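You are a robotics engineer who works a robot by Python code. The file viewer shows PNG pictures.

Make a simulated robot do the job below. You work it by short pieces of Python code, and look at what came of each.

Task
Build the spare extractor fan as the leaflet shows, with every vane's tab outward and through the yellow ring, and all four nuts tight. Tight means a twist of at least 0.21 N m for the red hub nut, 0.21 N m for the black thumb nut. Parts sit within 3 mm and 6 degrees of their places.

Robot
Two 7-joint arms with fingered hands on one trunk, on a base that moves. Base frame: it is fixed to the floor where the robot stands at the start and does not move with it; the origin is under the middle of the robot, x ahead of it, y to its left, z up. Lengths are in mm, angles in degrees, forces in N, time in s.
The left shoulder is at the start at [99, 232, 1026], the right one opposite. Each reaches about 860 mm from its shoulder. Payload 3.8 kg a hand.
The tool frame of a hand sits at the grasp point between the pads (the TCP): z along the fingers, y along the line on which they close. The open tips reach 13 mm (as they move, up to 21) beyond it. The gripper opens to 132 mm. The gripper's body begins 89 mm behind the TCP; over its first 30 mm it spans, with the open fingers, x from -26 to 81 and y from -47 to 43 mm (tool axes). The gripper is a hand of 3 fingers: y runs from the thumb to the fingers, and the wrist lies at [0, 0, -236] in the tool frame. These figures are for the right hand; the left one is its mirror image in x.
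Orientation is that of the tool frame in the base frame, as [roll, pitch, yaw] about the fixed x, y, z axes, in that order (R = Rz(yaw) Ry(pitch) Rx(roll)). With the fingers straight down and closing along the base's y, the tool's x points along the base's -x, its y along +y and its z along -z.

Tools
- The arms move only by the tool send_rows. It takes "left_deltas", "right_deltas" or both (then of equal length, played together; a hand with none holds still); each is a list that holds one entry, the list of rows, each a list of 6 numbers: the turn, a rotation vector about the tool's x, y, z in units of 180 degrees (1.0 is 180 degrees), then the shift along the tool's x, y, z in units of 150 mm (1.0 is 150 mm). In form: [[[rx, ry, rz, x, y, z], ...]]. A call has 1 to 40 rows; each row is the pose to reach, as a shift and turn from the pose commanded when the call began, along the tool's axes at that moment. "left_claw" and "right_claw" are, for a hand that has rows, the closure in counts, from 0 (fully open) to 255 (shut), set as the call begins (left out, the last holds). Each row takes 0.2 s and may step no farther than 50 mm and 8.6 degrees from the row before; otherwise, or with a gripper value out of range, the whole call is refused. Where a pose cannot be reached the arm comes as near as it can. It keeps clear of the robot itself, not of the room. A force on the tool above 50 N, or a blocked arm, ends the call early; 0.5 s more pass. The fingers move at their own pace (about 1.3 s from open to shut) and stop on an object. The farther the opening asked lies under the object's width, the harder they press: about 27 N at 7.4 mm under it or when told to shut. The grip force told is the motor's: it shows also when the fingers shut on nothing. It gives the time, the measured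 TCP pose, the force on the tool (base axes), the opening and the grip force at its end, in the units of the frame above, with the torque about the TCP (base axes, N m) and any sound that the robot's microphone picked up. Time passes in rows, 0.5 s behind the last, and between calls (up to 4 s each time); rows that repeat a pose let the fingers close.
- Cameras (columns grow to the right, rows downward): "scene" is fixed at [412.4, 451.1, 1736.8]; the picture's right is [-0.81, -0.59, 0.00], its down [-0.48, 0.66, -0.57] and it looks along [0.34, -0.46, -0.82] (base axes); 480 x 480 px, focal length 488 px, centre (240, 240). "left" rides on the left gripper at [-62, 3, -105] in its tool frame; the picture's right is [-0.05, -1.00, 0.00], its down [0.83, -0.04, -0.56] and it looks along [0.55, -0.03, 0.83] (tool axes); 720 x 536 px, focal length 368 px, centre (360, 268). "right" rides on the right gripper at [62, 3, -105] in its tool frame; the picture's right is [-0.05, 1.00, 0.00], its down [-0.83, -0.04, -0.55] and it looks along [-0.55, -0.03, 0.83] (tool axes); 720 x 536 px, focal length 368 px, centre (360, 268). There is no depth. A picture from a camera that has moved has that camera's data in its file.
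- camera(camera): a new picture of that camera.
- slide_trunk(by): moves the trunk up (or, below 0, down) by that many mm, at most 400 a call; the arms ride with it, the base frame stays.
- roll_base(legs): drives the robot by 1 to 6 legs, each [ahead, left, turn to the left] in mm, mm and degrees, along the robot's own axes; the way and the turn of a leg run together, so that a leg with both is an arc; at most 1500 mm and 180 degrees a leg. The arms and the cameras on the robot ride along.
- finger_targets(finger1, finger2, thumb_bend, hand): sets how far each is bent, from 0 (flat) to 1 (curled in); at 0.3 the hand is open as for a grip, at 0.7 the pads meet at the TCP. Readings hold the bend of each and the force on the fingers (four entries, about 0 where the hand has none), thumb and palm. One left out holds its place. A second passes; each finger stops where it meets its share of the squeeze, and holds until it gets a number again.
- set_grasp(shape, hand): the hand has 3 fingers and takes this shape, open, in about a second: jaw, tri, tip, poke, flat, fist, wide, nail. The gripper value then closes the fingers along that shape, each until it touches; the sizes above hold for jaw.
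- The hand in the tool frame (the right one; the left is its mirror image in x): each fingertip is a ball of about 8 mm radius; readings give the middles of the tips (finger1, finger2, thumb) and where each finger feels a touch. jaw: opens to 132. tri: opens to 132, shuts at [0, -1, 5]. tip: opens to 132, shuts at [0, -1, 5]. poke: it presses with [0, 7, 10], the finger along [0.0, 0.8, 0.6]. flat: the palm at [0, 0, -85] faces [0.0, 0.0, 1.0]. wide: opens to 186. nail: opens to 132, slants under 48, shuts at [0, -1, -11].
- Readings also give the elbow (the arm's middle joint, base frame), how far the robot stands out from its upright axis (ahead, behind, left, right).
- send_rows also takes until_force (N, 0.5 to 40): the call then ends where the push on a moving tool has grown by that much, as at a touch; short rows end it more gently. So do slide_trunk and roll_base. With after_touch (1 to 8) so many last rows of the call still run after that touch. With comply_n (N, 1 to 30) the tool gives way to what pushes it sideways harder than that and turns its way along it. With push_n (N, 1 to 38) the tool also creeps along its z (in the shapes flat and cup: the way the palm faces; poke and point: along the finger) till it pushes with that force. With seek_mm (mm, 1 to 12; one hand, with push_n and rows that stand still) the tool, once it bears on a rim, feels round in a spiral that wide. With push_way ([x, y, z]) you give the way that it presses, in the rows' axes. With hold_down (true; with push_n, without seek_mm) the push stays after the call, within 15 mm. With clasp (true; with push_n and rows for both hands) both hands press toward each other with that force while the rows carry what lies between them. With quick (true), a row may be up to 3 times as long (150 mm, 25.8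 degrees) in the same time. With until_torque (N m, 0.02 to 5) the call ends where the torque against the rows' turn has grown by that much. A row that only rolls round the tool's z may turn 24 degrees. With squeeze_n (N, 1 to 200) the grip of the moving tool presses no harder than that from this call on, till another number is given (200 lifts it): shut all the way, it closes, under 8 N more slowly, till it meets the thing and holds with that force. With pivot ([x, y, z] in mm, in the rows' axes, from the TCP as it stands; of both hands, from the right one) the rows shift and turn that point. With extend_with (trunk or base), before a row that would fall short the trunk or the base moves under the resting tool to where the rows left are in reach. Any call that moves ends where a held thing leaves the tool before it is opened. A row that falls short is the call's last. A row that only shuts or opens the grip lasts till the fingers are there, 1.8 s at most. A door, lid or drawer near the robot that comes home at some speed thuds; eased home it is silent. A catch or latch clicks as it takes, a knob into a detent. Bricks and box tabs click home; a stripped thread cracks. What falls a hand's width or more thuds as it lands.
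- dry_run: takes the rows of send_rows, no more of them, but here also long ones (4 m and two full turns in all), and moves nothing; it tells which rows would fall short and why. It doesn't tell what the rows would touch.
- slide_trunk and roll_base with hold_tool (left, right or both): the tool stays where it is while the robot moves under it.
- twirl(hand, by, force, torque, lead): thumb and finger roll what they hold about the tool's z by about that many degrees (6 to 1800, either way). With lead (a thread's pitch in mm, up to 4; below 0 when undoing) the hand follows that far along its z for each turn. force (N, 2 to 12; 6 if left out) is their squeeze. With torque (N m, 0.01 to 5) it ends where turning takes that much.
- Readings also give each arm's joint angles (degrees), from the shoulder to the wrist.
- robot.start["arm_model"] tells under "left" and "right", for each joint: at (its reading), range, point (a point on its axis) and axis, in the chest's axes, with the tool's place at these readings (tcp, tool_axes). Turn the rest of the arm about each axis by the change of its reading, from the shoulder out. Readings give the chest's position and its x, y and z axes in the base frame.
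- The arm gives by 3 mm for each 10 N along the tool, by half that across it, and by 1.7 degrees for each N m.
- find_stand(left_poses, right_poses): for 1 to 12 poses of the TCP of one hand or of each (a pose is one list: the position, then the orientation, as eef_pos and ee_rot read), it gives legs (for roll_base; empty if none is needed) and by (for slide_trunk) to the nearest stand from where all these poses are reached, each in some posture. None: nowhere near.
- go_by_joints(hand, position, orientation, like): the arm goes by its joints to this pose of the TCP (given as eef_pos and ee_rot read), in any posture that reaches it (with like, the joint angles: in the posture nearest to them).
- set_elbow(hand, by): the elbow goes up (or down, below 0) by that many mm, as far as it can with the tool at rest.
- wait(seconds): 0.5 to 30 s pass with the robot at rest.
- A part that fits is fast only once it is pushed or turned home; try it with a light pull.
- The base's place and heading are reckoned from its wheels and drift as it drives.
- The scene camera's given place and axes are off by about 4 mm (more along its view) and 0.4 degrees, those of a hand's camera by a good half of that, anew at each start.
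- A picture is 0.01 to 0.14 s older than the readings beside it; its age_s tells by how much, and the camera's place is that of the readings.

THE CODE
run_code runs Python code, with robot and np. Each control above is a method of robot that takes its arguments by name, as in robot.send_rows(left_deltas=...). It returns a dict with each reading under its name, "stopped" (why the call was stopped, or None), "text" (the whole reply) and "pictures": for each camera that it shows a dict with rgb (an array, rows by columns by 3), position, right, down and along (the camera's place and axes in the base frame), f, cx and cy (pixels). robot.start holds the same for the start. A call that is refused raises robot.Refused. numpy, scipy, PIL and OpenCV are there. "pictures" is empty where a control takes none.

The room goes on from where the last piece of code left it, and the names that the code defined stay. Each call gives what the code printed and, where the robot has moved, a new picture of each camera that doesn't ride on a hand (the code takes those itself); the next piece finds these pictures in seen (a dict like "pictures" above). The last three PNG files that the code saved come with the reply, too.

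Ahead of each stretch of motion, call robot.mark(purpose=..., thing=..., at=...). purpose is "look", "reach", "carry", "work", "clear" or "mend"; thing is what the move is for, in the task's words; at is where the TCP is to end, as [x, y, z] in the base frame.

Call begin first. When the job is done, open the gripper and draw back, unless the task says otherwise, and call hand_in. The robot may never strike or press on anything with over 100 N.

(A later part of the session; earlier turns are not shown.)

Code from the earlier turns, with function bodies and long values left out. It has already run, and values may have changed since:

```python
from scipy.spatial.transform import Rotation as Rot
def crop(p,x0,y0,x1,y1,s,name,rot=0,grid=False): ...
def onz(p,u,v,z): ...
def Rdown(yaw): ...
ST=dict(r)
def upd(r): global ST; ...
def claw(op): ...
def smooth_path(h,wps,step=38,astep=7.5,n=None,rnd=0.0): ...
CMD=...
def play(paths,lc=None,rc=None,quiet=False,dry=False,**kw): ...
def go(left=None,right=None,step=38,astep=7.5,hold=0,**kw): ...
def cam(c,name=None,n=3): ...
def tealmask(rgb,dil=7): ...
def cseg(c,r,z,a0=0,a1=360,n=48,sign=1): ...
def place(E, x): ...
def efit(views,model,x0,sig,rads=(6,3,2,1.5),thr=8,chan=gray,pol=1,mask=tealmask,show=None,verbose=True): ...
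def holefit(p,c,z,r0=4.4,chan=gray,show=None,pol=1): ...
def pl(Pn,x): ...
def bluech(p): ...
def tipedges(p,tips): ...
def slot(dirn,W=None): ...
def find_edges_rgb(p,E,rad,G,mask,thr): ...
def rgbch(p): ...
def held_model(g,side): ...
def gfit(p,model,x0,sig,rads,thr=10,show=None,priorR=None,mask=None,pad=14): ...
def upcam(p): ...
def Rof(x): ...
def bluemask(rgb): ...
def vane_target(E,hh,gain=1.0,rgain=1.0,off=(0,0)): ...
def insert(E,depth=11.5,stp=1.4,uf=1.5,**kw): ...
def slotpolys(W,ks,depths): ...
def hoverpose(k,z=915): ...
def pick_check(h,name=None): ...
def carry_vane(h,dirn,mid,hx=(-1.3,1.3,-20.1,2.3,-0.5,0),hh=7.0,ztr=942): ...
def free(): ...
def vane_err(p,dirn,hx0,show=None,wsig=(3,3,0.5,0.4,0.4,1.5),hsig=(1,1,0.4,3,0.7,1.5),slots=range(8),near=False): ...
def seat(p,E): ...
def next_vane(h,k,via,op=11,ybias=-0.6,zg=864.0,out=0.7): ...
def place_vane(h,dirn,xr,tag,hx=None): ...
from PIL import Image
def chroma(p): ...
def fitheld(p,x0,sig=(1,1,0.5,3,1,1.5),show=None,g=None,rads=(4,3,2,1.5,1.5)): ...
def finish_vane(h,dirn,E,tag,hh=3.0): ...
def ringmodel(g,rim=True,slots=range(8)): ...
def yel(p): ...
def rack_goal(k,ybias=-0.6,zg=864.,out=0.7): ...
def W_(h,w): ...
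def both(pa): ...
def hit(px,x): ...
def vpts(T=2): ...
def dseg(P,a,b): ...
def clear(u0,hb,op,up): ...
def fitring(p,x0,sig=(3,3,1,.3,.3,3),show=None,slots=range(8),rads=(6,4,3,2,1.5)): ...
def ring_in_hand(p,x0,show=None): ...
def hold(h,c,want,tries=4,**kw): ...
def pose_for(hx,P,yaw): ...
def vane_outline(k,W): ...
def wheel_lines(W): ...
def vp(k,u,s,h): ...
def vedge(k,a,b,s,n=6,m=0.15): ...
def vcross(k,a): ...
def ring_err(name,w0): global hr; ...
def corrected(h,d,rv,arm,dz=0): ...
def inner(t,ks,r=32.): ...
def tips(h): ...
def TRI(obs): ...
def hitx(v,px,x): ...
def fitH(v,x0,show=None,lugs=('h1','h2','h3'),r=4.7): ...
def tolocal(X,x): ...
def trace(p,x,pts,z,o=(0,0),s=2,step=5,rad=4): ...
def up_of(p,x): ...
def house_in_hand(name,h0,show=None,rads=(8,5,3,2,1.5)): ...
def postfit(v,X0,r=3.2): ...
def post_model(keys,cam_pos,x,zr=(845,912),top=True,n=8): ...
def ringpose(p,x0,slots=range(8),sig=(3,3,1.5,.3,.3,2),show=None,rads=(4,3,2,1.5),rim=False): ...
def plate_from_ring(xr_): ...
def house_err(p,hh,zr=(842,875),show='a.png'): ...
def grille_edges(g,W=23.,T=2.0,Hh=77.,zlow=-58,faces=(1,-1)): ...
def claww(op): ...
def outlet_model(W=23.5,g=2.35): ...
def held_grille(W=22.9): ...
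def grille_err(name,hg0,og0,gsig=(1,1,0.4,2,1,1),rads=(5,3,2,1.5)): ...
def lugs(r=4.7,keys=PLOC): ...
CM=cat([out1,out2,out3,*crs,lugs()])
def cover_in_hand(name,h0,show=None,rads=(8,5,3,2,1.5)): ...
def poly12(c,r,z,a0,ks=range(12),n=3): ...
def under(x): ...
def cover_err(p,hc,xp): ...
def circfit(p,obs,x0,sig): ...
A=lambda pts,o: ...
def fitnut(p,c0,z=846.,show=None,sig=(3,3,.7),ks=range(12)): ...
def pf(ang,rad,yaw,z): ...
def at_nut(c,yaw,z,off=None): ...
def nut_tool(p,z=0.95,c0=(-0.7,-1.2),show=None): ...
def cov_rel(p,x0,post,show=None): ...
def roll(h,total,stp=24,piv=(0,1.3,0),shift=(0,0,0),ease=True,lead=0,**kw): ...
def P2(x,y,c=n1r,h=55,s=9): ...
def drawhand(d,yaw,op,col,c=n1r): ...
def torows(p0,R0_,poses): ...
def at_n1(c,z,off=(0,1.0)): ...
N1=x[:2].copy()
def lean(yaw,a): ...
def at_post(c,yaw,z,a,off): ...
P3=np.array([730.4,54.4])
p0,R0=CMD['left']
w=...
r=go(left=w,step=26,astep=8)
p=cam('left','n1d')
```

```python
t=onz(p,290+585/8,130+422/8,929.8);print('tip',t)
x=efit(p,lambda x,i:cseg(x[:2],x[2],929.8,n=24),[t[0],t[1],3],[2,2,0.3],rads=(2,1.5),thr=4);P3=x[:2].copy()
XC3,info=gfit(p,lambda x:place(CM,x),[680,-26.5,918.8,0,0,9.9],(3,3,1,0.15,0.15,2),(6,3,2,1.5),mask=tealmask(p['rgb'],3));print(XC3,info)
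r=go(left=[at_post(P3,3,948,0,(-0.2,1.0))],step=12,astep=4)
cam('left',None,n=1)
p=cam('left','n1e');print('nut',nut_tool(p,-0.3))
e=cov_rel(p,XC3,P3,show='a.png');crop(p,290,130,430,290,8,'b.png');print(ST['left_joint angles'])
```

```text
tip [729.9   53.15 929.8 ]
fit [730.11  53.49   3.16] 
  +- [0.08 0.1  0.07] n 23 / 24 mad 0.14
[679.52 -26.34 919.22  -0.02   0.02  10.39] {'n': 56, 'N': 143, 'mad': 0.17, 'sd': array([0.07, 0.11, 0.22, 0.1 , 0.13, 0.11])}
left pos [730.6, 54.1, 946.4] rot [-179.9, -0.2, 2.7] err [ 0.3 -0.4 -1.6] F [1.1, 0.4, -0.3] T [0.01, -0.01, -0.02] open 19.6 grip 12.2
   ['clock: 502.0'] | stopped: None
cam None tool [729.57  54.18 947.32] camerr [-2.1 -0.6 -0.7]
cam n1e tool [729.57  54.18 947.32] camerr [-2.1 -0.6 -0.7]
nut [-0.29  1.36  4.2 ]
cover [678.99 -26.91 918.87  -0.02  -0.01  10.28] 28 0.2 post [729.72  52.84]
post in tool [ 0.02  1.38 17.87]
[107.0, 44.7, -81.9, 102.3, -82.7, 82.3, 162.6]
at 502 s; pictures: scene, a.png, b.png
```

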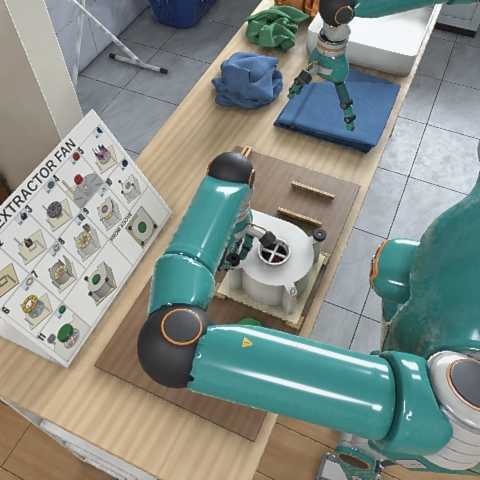

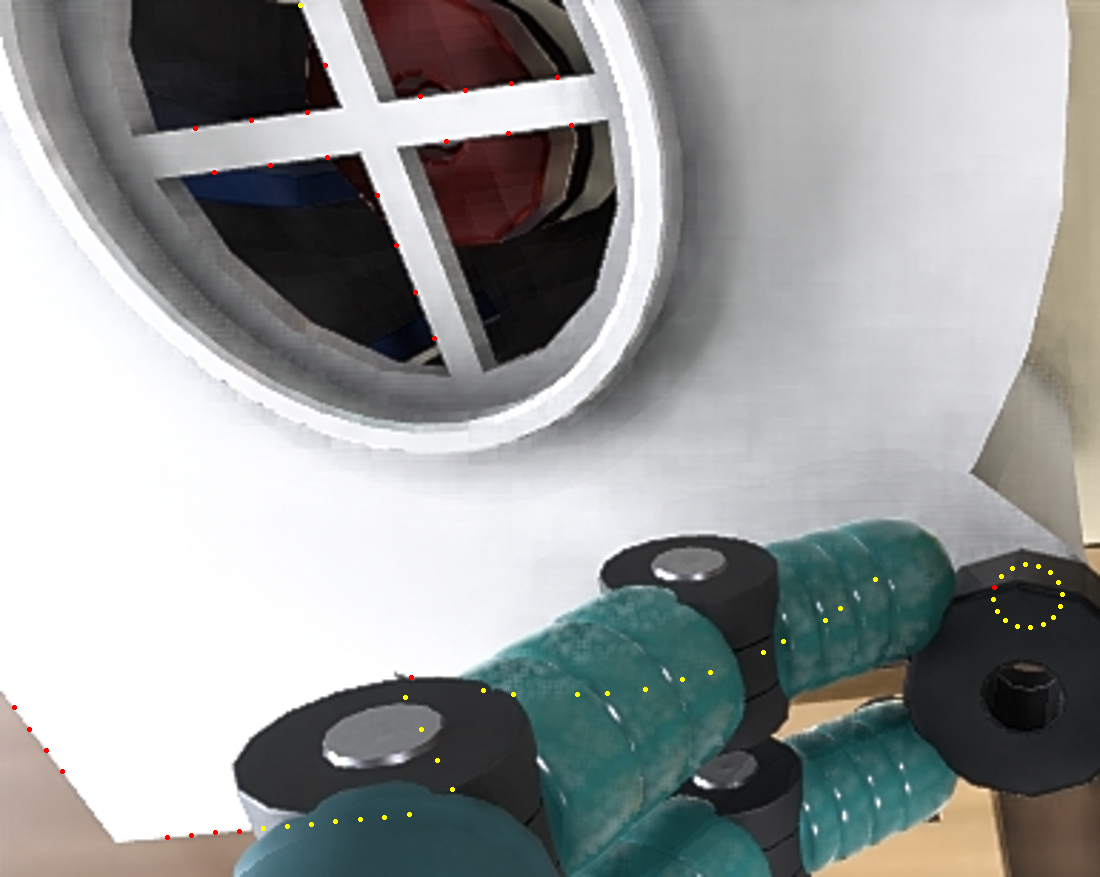

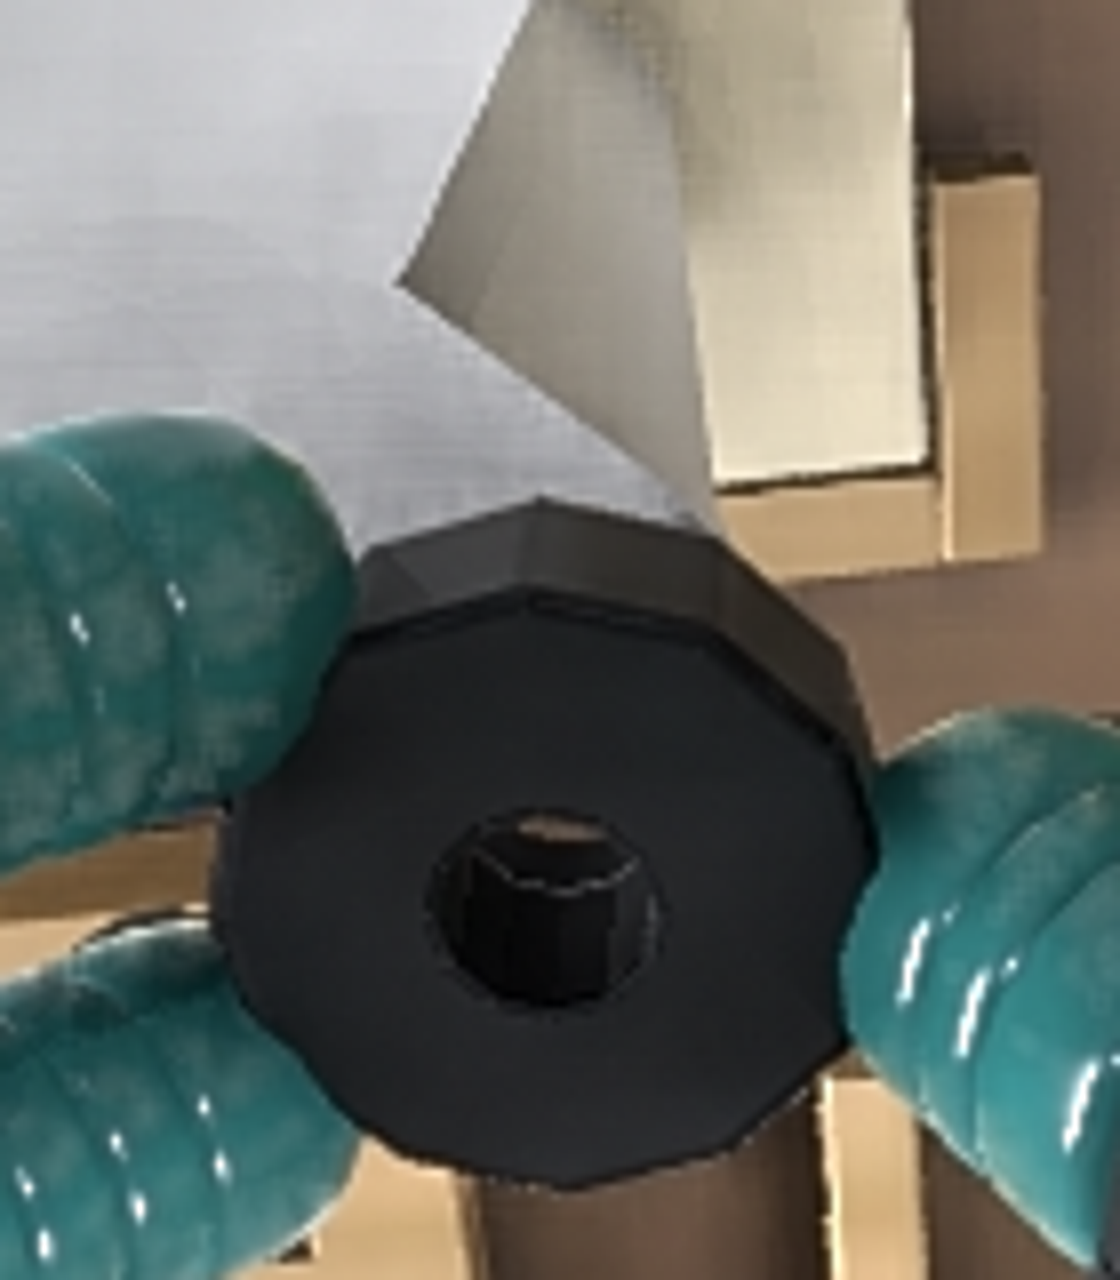

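```python
p0,R0=CMD['left']
r=play({'left':[(p0-[0,0,z],R0) for z in (1.5,3,4.5,6,7.5,9,10.5,12)]},until_force=3)
print(ST['left_fingertips'],ST['left_finger forces'],ST.get('left_touch'))
z=ST['left_eef_pos'][2]
if r['stopped'] and z<940.5:
    robot.mark(purpose='work',thing='black thumb nut',at=CMD['left'][0].tolist())
    r=roll('left',322,piv=(-0.1,1.2,0),push_n=2.5,until_torque=0.15)
cam('left',None,n=1)
p=cam('left','n1f');print('nut',nut_tool(p,-0.3))
e=cov_rel(p,XC3,P3);crop(p,260,130,460,330,6,'b.png');print(CMD['left'][0])
```

```text
left pos [731.0, 54.7, 936.5] rot [180.0, -0.2, 2.7] err [ 1.   0.  -0.3] F [1.7, 1.3, 0.1] T [-0.09, 0.01, 0.04] open 16.1 grip 12.4
   ['clock: 504.5', "stopped in row 8 (left hand): the force on the tool changed by as much as was asked; the commanded pose now lies on the row's line, as far along as the tool got"] | stopped: stopped in row 8 (left hand): the force on the tool changed by as much as was asked; the commanded pose now lies on the row's line, as far along as the tool got
[[-11.7, 13.9, 3.9], [11.4, 12.1, 4.5], [0.0, -15.1, 2.7]] [6.7, 5.1, 0.0, 0.1, 9.4, 0.1] [[-9.6, 11.8, 4.3], [9.1, 10.4, 3.8], [-0.1, -12.3, 2.7]]
left pos [729.2, 54.8, 936.1] rot [179.9, -0.2, 40.5] err [-0.2  0.3  0.8] F [0.8, 3.4, 3.8] T [-0.02, -0.05, 0.04] open 14.4 grip 11.7
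   ['clock: 508.5'] | stopped: None
   turned 321.5 j7 -158.9 dz -0.4 tips [[-11.4, 14.1, 5.5], [11.4, 12.1, 4.5], [0.0, -15.1, 2.7]] ff [6.1, 6.0, 0.0, 0.1, 9.7, 0.1] [[-9.8, 12.5, 4.6], [8.9, 9.7, 3.6], [-0.4, -12.1, 3.2]] []
cam None tool [728.92  54.43 935.36] camerr [-1.1 -0.3 -0.5]
cam n1f tool [728.92  54.43 935.36] camerr [-1.1 -0.3 -0.5]
nut [-0.41  1.77  4.5 ]
cover [678.98 -27.36 918.35  -0.04   0.02  10.29] 24 0.19 post [729.71  52.38]
post in tool [-0.78  2.05  6.43]
[729.38  54.45 935.34]
at 508 s; pictures: scene, b.png
```

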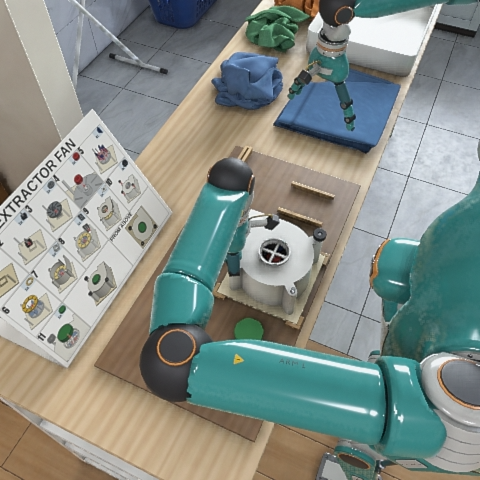

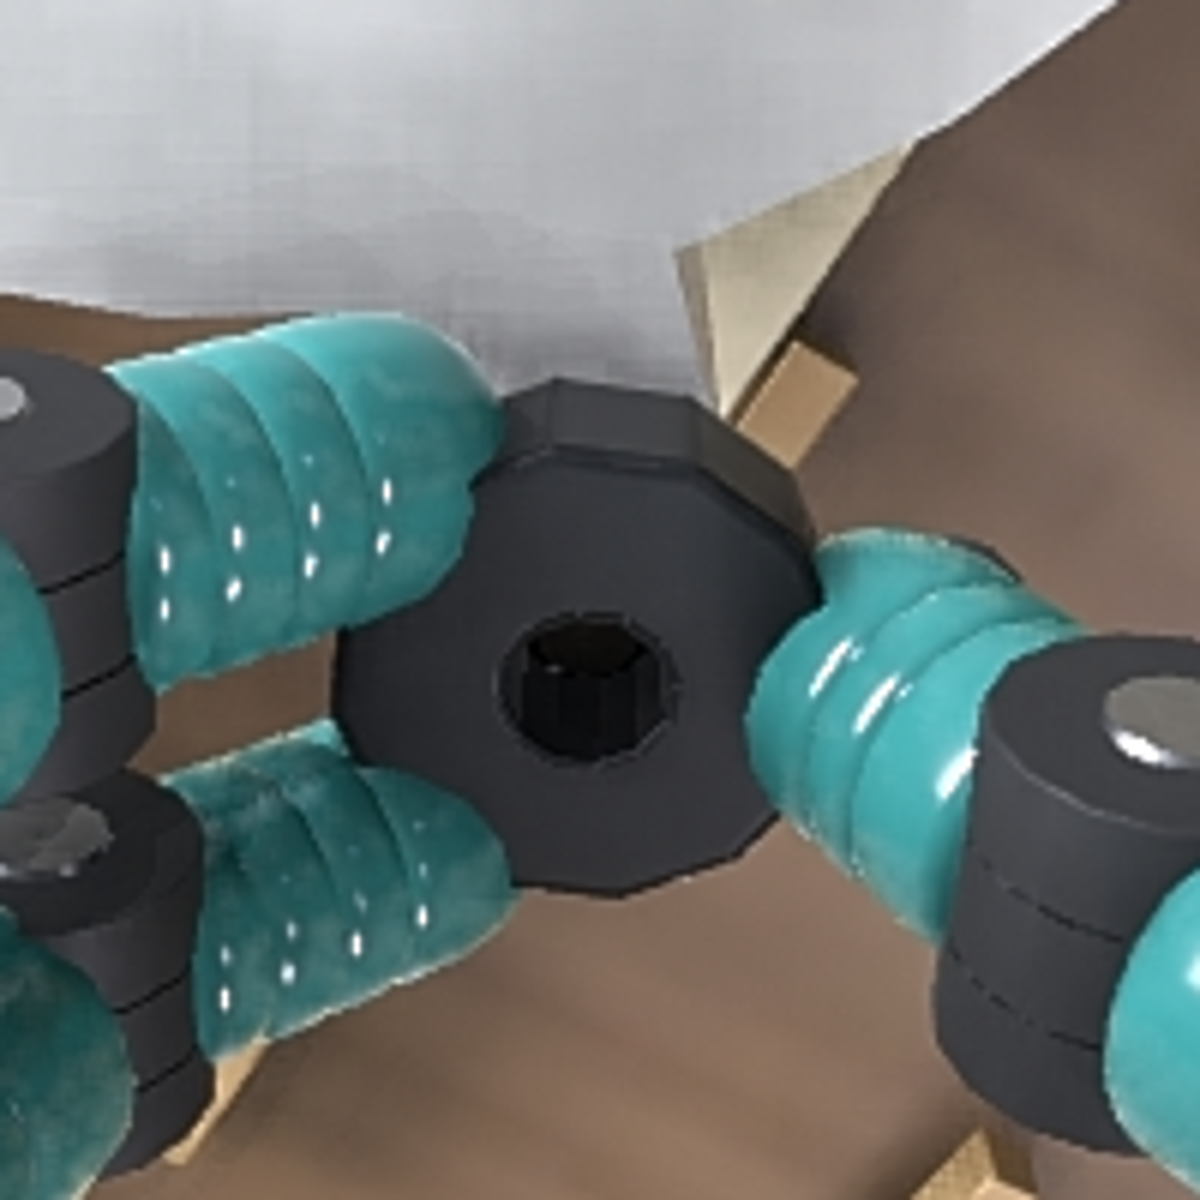

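```python
r=roll('left',-322,lead=1,shift=(0,0,-0.2),left_claw=claw(32))
cam('left',None,n=1);p=cam('left','n1g');print('nut',nut_tool(p,936-p['tool'][0][2]));crop(p,260,130,460,330,4,'a.png')
r=roll('left',322,lead=1,shift=(0,0,-1.3),left_claw=255,squeeze_n=10,until_torque=0.14)
cam('left',None,n=1);p=cam('left','n1h');crop(p,260,130,460,330,4,'b.png')
if not r['stopped']:
    r=roll('left',-322,lead=1,left_claw=claw(32))
    r=roll('left',322,lead=1,shift=(0,0,-1.2),left_claw=255,squeeze_n=10,until_torque=0.14)
cam('left',None,n=1)
p=cam('left','n1i');print('nut',nut_tool(p,0.7))
crop(p,260,130,460,330,6,'c.png');print(CMD['left'][0])
```

```text
left pos [730.1, 55.2, 934.8] rot [-179.9, 0.2, 3.1] err [-0.1  0.4 -0.3] F [0.6, 0.3, 0.5] T [0.0, 0.0, 0.01] open 33.6 grip 0.1
   ['clock: 513.4'] | stopped: None
   turned -322.2 j7 163.3 dz -1.3 tips [[-12.7, 24.1, 4.9], [11.6, 24.6, 4.1], [-0.7, -25.4, 3.5]] ff [0.0, 0.0, 0.0, 0.1, 0.0, 0.0] None []
cam None tool [729.93  54.66 934.94] camerr [-0.6 -0.6 -0.3]
cam n1g tool [729.93  54.66 934.94] camerr [-0.6 -0.6 -0.3]
nut [0.55 1.56 4.34]
left pos [728.9, 55.0, 933.5] rot [-180.0, -0.3, 41.0] err [-0.4  0.6 -0.3] F [0.6, 0.0, 0.7] T [0.02, 0.03, 0.03] open 21.2 grip 10.0
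   ['clock: 517.4'] | stopped: None
   turned 321.6 j7 -158.3 dz -1.3 tips [[-11.5, 18.3, 5.4], [11.7, 16.7, 4.8], [0.0, -19.0, 4.4]] ff [5.8, 4.2, 0.0, 0.1, 8.8, 0.0] [[-8.6, 13.0, 5.4], [9.0, 11.9, 3.4], [1.6, -11.0, 4.7]] []
cam None tool [728.73  54.32 934.05] camerr [-1.3 -0.7  0.9]
cam n1h tool [728.73  54.32 934.05] camerr [-1.3 -0.7  0.9]
left pos [728.8, 55.3, 933.9] rot [-179.9, -0.3, 2.9] err [-1.3  0.6  0.1] F [-0.1, -0.1, 0.6] T [-0.01, -0.01, 0.02] open 31.7 grip 0.0
   ['clock: 521.7'] | stopped: None
   turned -321.7 j7 163.4 dz 0.4 tips [[-12.3, 24.2, 5.8], [11.6, 24.7, 4.6], [-0.7, -25.7, 4.3]] ff [0.0, 0.0, 0.0, 0.1, 0.1, 0.0] None []
left pos [729.0, 55.1, 931.3] rot [180.0, -0.1, 40.7] err [-0.1  0.8 -0.8] F [-0.7, 2.1, 0.0] T [-0.04, -0.02, 0.02] open 20.6 grip 7.1
   ['clock: 526.1'] | stopped: None
   turned 322.0 j7 -158.6 dz -2.6 tips [[-11.8, 18.3, 5.3], [11.5, 17.8, 4.8], [0.4, -19.1, 3.7]] ff [3.6, 3.9, 0.1, 0.1, 7.2, 0.1] [[-7.7, 12.6, 4.7], [7.9, 13.3, 5.1], [-1.2, -12.5, 4.8]] []
cam None tool [728.99  54.36 931.61] camerr [-0.2 -0.3 -0.8]
cam n1i tool [728.99  54.36 931.61] camerr [-0.2 -0.3 -0.8]
nut [0.48 1.75 4.69]
[729.1   54.27 932.14]
at 526 s; pictures: scene, a.png, b.png, c.png
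```

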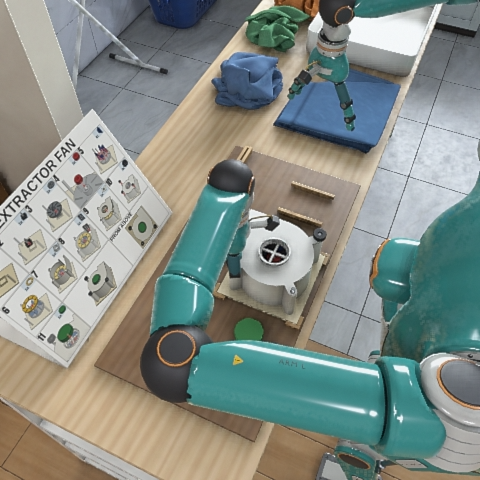

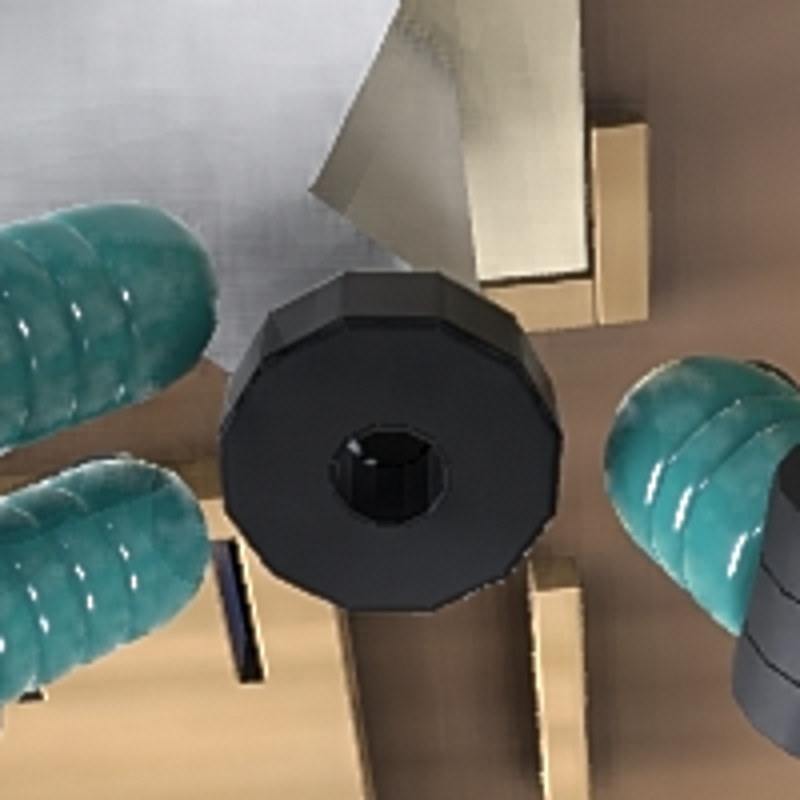

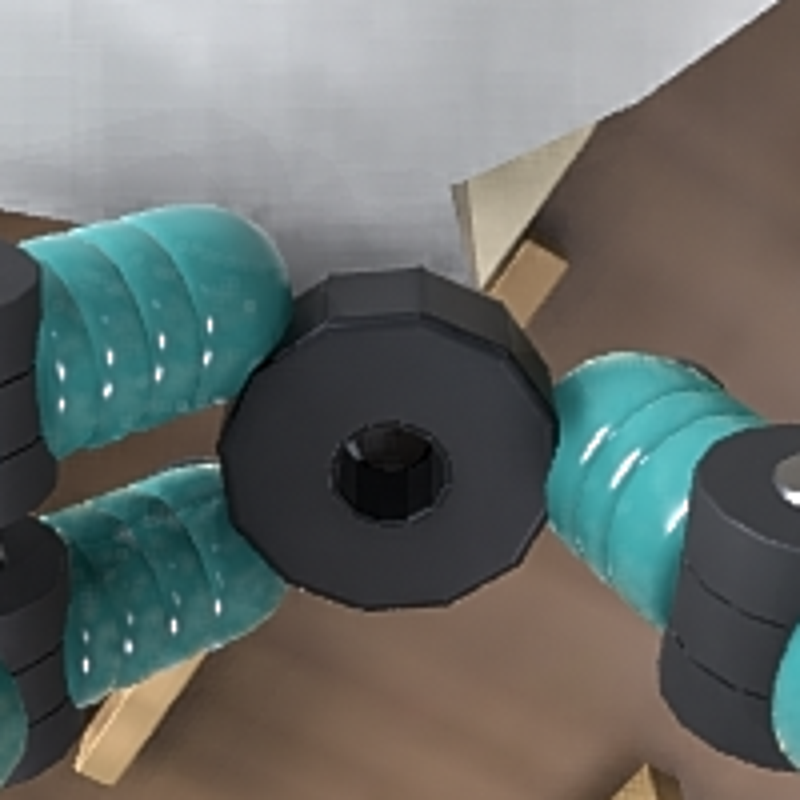

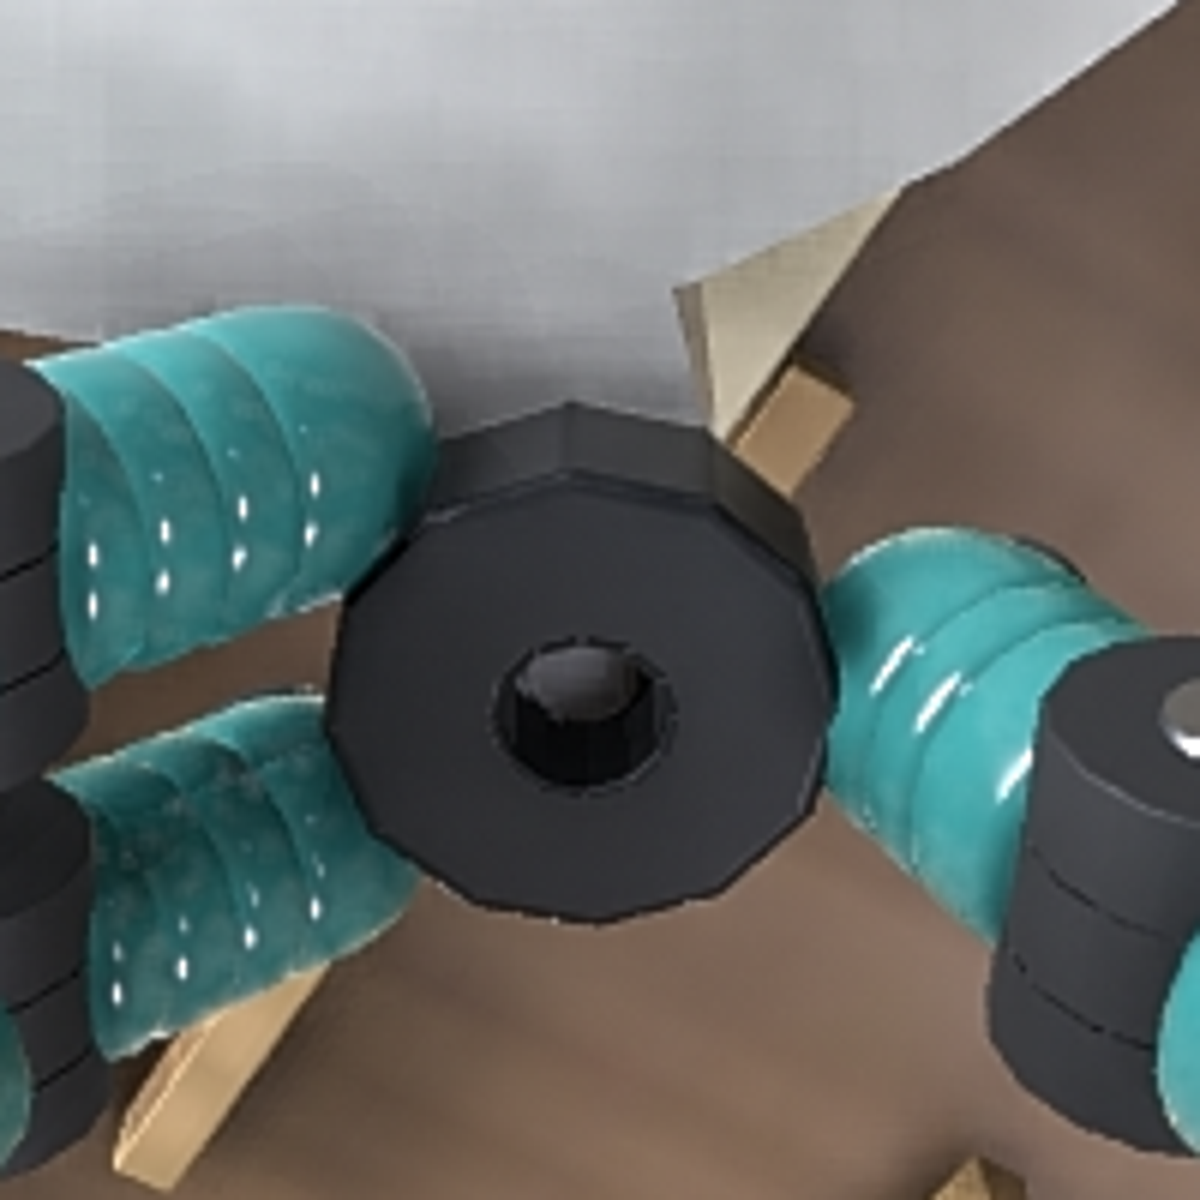

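```python
r=roll('left',-322,lead=1,shift=(0,0,1.0),left_claw=claw(32))
r=roll('left',322,lead=1,shift=(0,0,-0.8),left_claw=255,squeeze_n=10,until_torque=0.14)
cam('left',None,n=1);p=cam('left','n1j');crop(p,260,130,460,330,4,'a.png')
if not r['stopped']:
    r=roll('left',-322,lead=1,left_claw=claw(32))
    r=roll('left',290,stp=16,lead=1,shift=(0,0,-0.3),left_claw=255,squeeze_n=14,until_torque=0.14)
cam('left',None,n=1)
p=cam('left','n1k');print('nut',nut_tool(p,0.0))
crop(p,260,130,460,330,6,'c.png');print(CMD['left'][0])
```

```text
left pos [731.0, 54.9, 933.8] rot [179.9, -0.2, 2.8] err [1.1 0.3 0.7] F [0.5, -0.6, 0.1] T [0.01, -0.03, 0.02] open 31.8 grip 0.1
   ['clock: 530.3'] | stopped: None
   turned -321.8 j7 163.2 dz 2.5 tips [[-11.9, 24.1, 5.3], [11.0, 22.9, 4.8], [0.2, -25.8, 3.6]] ff [0.0, 0.0, 0.0, 0.0, 0.0, 0.0] None []
left pos [729.4, 54.7, 931.9] rot [180.0, -0.3, 41.0] err [-0.1  0.2 -0.6] F [-0.6, 1.4, -1.1] T [-0.02, -0.03, 0.05] open 19.1 grip 9.9
   ['clock: 534.6'] | stopped: None
   turned 321.3 j7 -158.1 dz -1.9 tips [[-12.8, 16.5, 5.1], [12.6, 17.3, 5.1], [0.4, -17.8, 3.8]] ff [5.1, 5.1, 0.0, 0.1, 9.6, 0.1] [[-9.6, 11.6, 5.2], [8.7, 13.0, 5.5], [0.1, -11.9, 3.2]] []
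cam None tool [728.64  54.46 932.  ] camerr [-2.2 -0.3 -1. ]
cam n1j tool [728.64  54.46 932.  ] camerr [-2.2 -0.3 -1. ]
left pos [729.4, 55.4, 932.8] rot [-179.8, 0.0, 3.0] err [-0.8  0.6  0.3] F [0.1, 0.3, -0.4] T [0.03, -0.03, -0.02] open 30.2 grip 0.1
   ['clock: 539.1'] | stopped: None
   turned -321.5 j7 163.4 dz 0.9 tips [[-11.8, 23.6, 6.5], [11.6, 24.1, 4.6], [-0.4, -25.6, 4.7]] ff [0.0, 0.0, 0.1, 0.1, 0.0, 0.0] None []
left pos [728.7, 55.1, 931.3] rot [179.8, 0.0, 110.4] err [ 0.4  2.2 -0.6] F [-1.5, 0.5, 0.5] T [-0.06, 0.0, -0.02] open 16.2 grip 14.1
   ['clock: 544.1', 'stopped in row 19 (left hand): the torque grew by the amount asked; the commanded pose is now the measured one'] | stopped: stopped in row 19 (left hand): the torque grew by the amount asked; the commanded pose is now the measured one
   turned 252.1 j7 -88.7 dz -1.5 tips [[-12.7, 15.3, 6.2], [11.3, 15.8, 4.8], [0.2, -17.1, 4.7]] ff [8.8, 7.2, 0.0, 0.1, 13.8, 0.1] [[-9.2, 13.4, 6.1], [7.7, 12.1, 5.1], [-1.4, -11.9, 3.9]] []
cam None tool [728.16  53.25 931.4 ] camerr [-0.7 -0.5 -1. ]
cam n1k tool [728.16  53.25 931.4 ] camerr [-0.7 -0.5 -1. ]
nut [-0.59  1.56  4.69]
[728.34  52.87 931.91]
at 544 s; pictures: scene, a.png, c.png
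```

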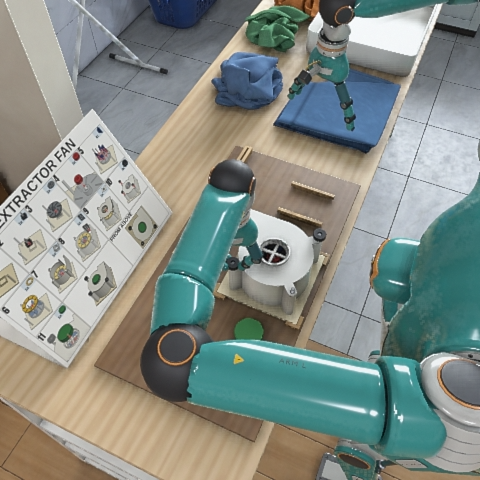

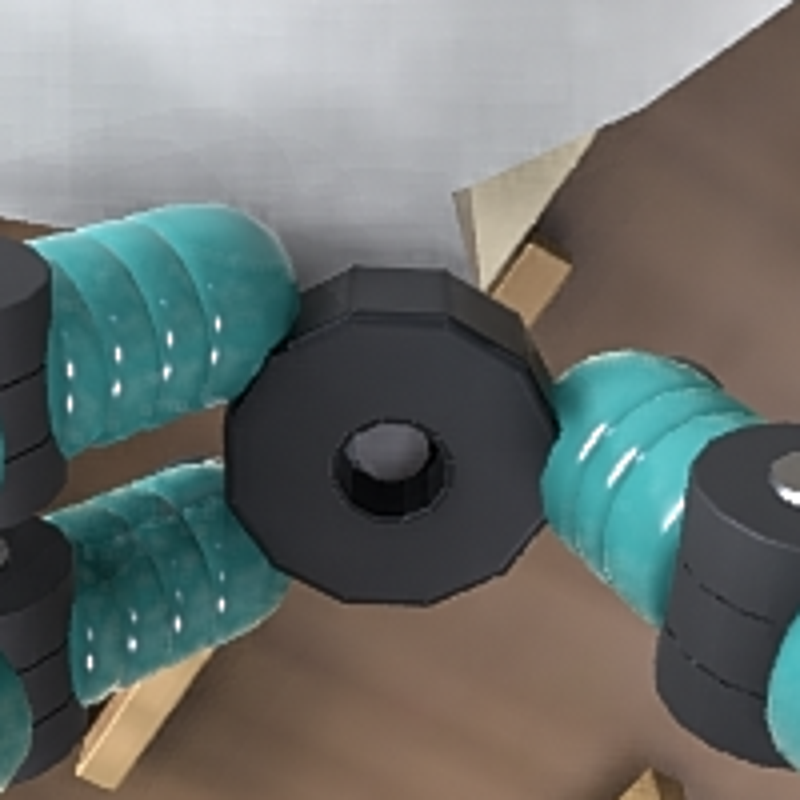

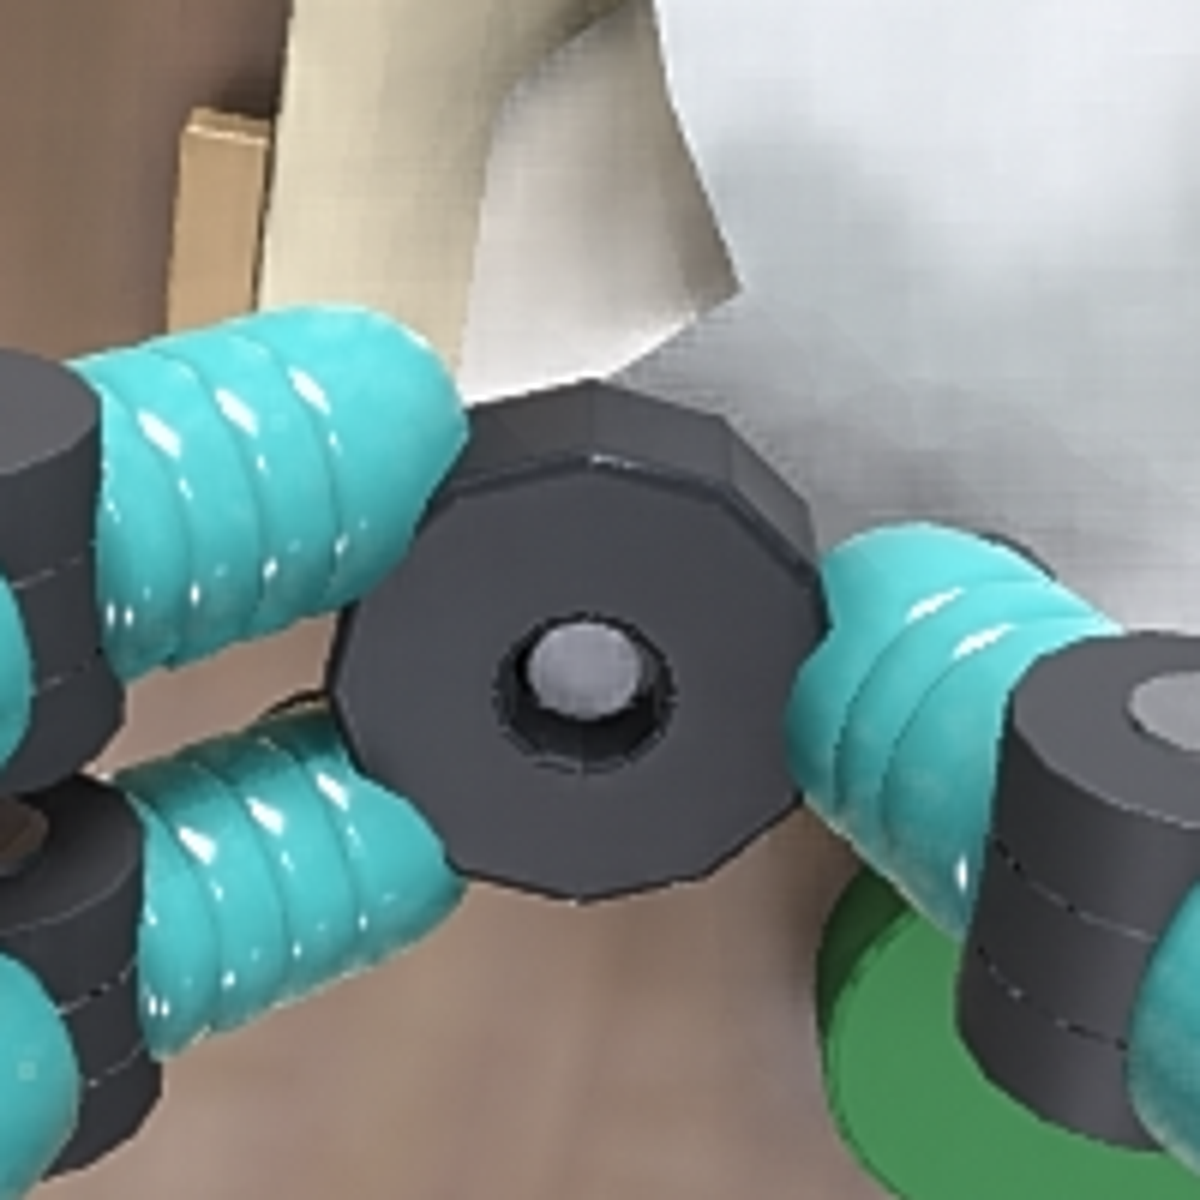

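```python
r=roll('left',60,stp=3.5,ease=False,lead=1,piv=(-0.3,1.5,0),left_claw=255,squeeze_n=20,until_torque=0.30)
cam('left',None,n=1)
p=cam('left','n1l');print('nut',nut_tool(p,0.0))
crop(p,260,130,460,330,6,'a.png')
```

```text
left pos [729.4, 54.8, 931.0] rot [180.0, -0.3, 75.9] err [ 0.8 -0.5 -0.5] F [-0.3, 0.4, 0.7] T [-0.01, 0.01, 0.23] open 14.5 grip 20.1
   ['clock: 549.1', 'stopped in row 13 (left hand): the torque grew by the amount asked; the commanded pose is now the measured one'] | stopped: stopped in row 13 (left hand): the torque grew by the amount asked; the commanded pose is now the measured one
   turned 34.8 j7 -123.5 dz -0.3 tips [[-11.7, 15.7, 5.5], [12.3, 12.1, 4.3], [0.4, -15.0, 3.0]] ff [11.0, 9.6, 0.0, 0.0, 17.0, 0.1] [[-10.1, 13.4, 4.7], [9.3, 10.7, 3.4], [0.1, -10.8, 3.8]] []
cam None tool [728.51  55.11 930.97] camerr [-0.9 -0.2 -1. ]
cam n1l tool [728.51  55.11 930.97] camerr [-0.9 -0.2 -1. ]
nut [-0.92  2.13  4.99]
at 549 s; pictures: scene, a.png
```

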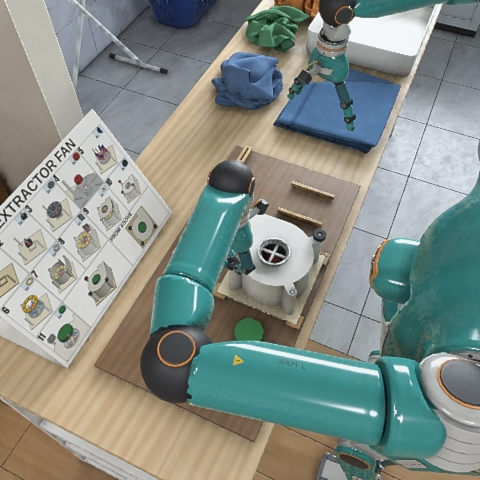

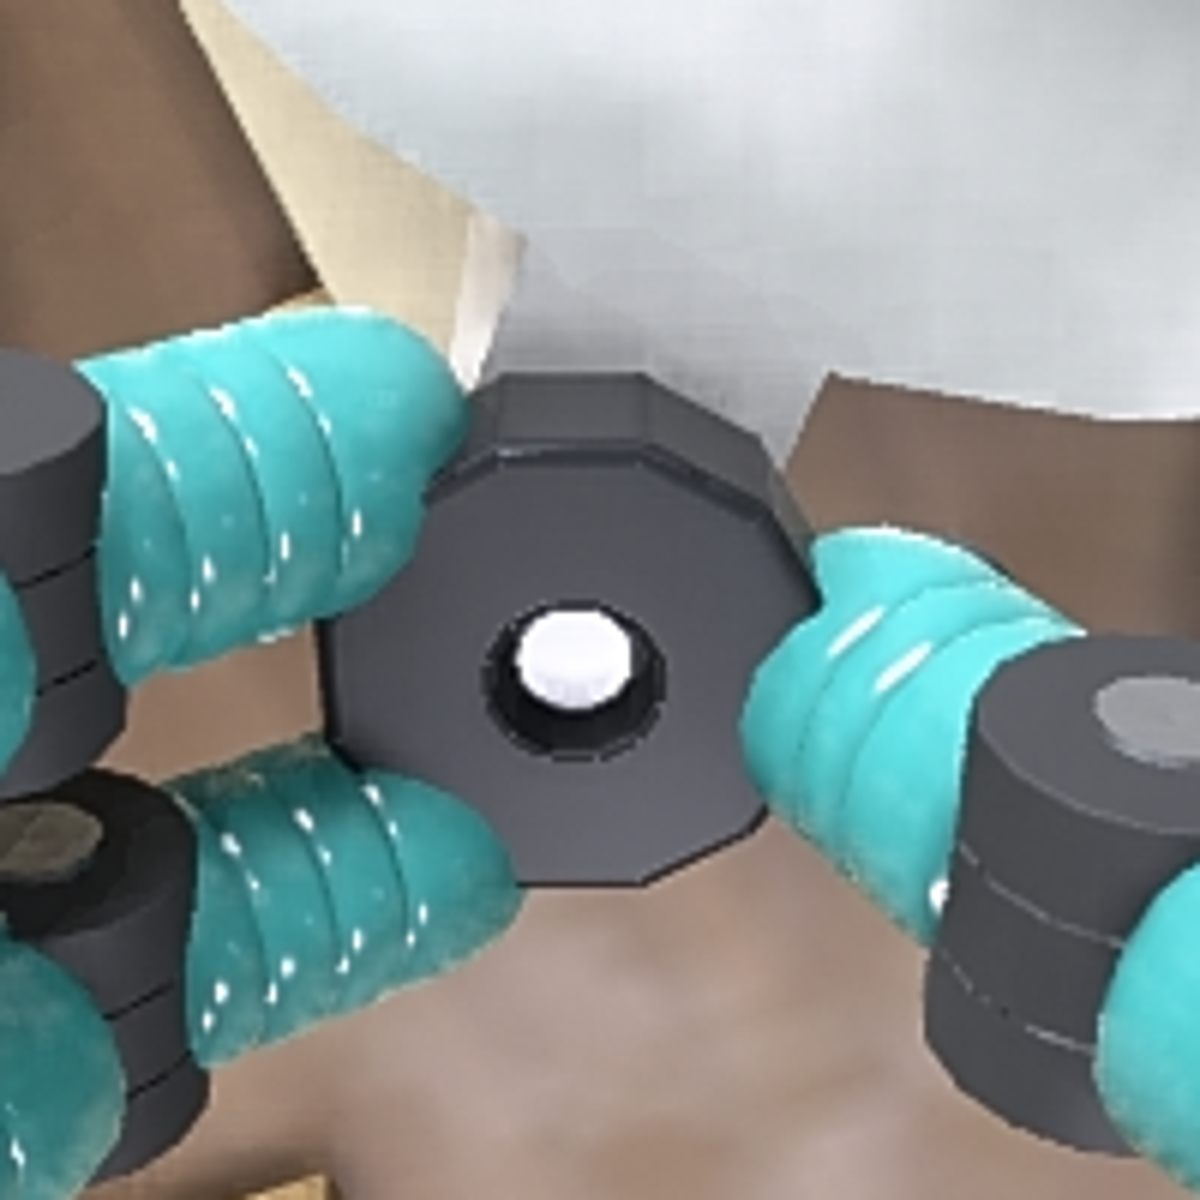

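```python
for i in range(2):
    r=upd(robot.wait(seconds=0.5));print(r['left_torque'],r['left_mean force'],r['left_touch'])
```

```text
[-0.02, 0.0, 0.26] [-0.34, 0.57, 0.19] [[-9.9, 12.7, 4.8], [9.2, 11.5, 4.6], [0.3, -11.1, 2.9]]
[0.02, 0.0, 0.26] [-0.11, 0.93, -0.15] [[-10.7, 12.8, 5.7], [8.6, 10.1, 3.9], [0.0, -11.2, 3.5]]
at 550 s; pictures: scene
```

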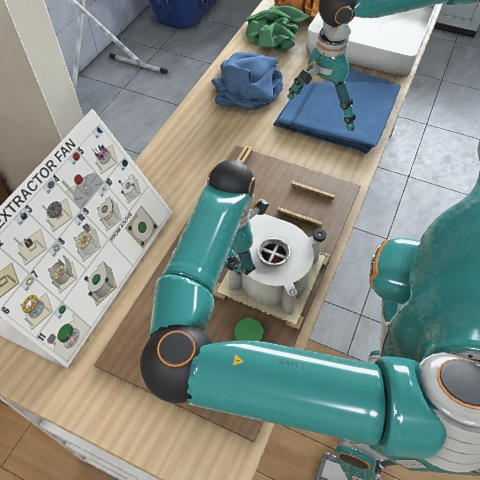

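```python
N2=np.array([580.7,121.1]);NUT_T=np.array([-0.1,1.3,0])
p0,R0=CMD['left']
w=[(p0+[0,0,22],Rdown(82)),(np.array([700,75,972.]),Rdown(140)),(np.array([635,110,965.]),Rdown(225)),(np.array([587,121,925.]),Rdown(290)),at_nut(N2,-40,866)]
path=smooth_path('left',w,step=22,astep=18)
x=robot.dry_run(left_deltas=[torows(p0,R0,path)]);print(len(path),x['text'][:400])
if 'every row is in reach' in x['text']:
    robot.mark(purpose='clear',thing='black thumb nut',at=(p0+[0,0,22]).tolist())
    r=play({'left':[(p0,R0)]},lc=claw(34))
    robot.mark(purpose='reach',thing='black thumb nut',at=at_nut(N2,-40,845)[0].tolist())
    r=play({'left':path},quick=True)
    print(ST['left_joint angles'],ST['left_fingertips'])
    cam('left',None,n=1)
    p=cam('left','n2a');Image.fromarray(p['rgb']).resize((1440,1072),Image.BICUBIC).save('a.png')
    x=holefit(p,N2,845.5)
```

```text
17 every row is in reach
left fingertips at the last pose, as now bent (base frame): [[562.0, 118.0, 860.0], [583.0, 105.0, 862.0], [591.0, 134.0, 863.0]]
left pos [729.3, 54.6, 931.2] rot [179.9, -0.3, 75.5] err [ 0.7 -0.7 -0.3] F [0.1, 0.6, 0.3] T [0.01, -0.03, -0.04] open 35.0 grip 0.1
   ['clock: 551.3'] | stopped: None
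left pos [580.8, 123.1, 865.3] rot [-179.8, 0.1, -40.0] err [-0.8  1.1 -0.7] F [0.4, 0.3, 0.5] T [-0.04, -0.01, 0.01] open 35.1 grip 0.0
   ['clock: 555.2'] | stopped: None
[89.5, 60.0, -81.8, 136.8, -100.6, 80.1, 137.3] [[-12.5, 25.4, 5.5], [12.8, 26.1, 4.8], [-0.4, -25.7, 3.7]]
cam None tool [580.89 122.5  865.39] camerr [-1.4  0.5 -1.2]
cam n2a tool [580.89 122.5  865.39] camerr [-1.4  0.5 -1.2]
fit [580.41 121.49   4.33] 
  +- [0.06 0.05 0.04] n 36 / 36 mad 0.15
at 555 s; pictures: scene, a.png
```

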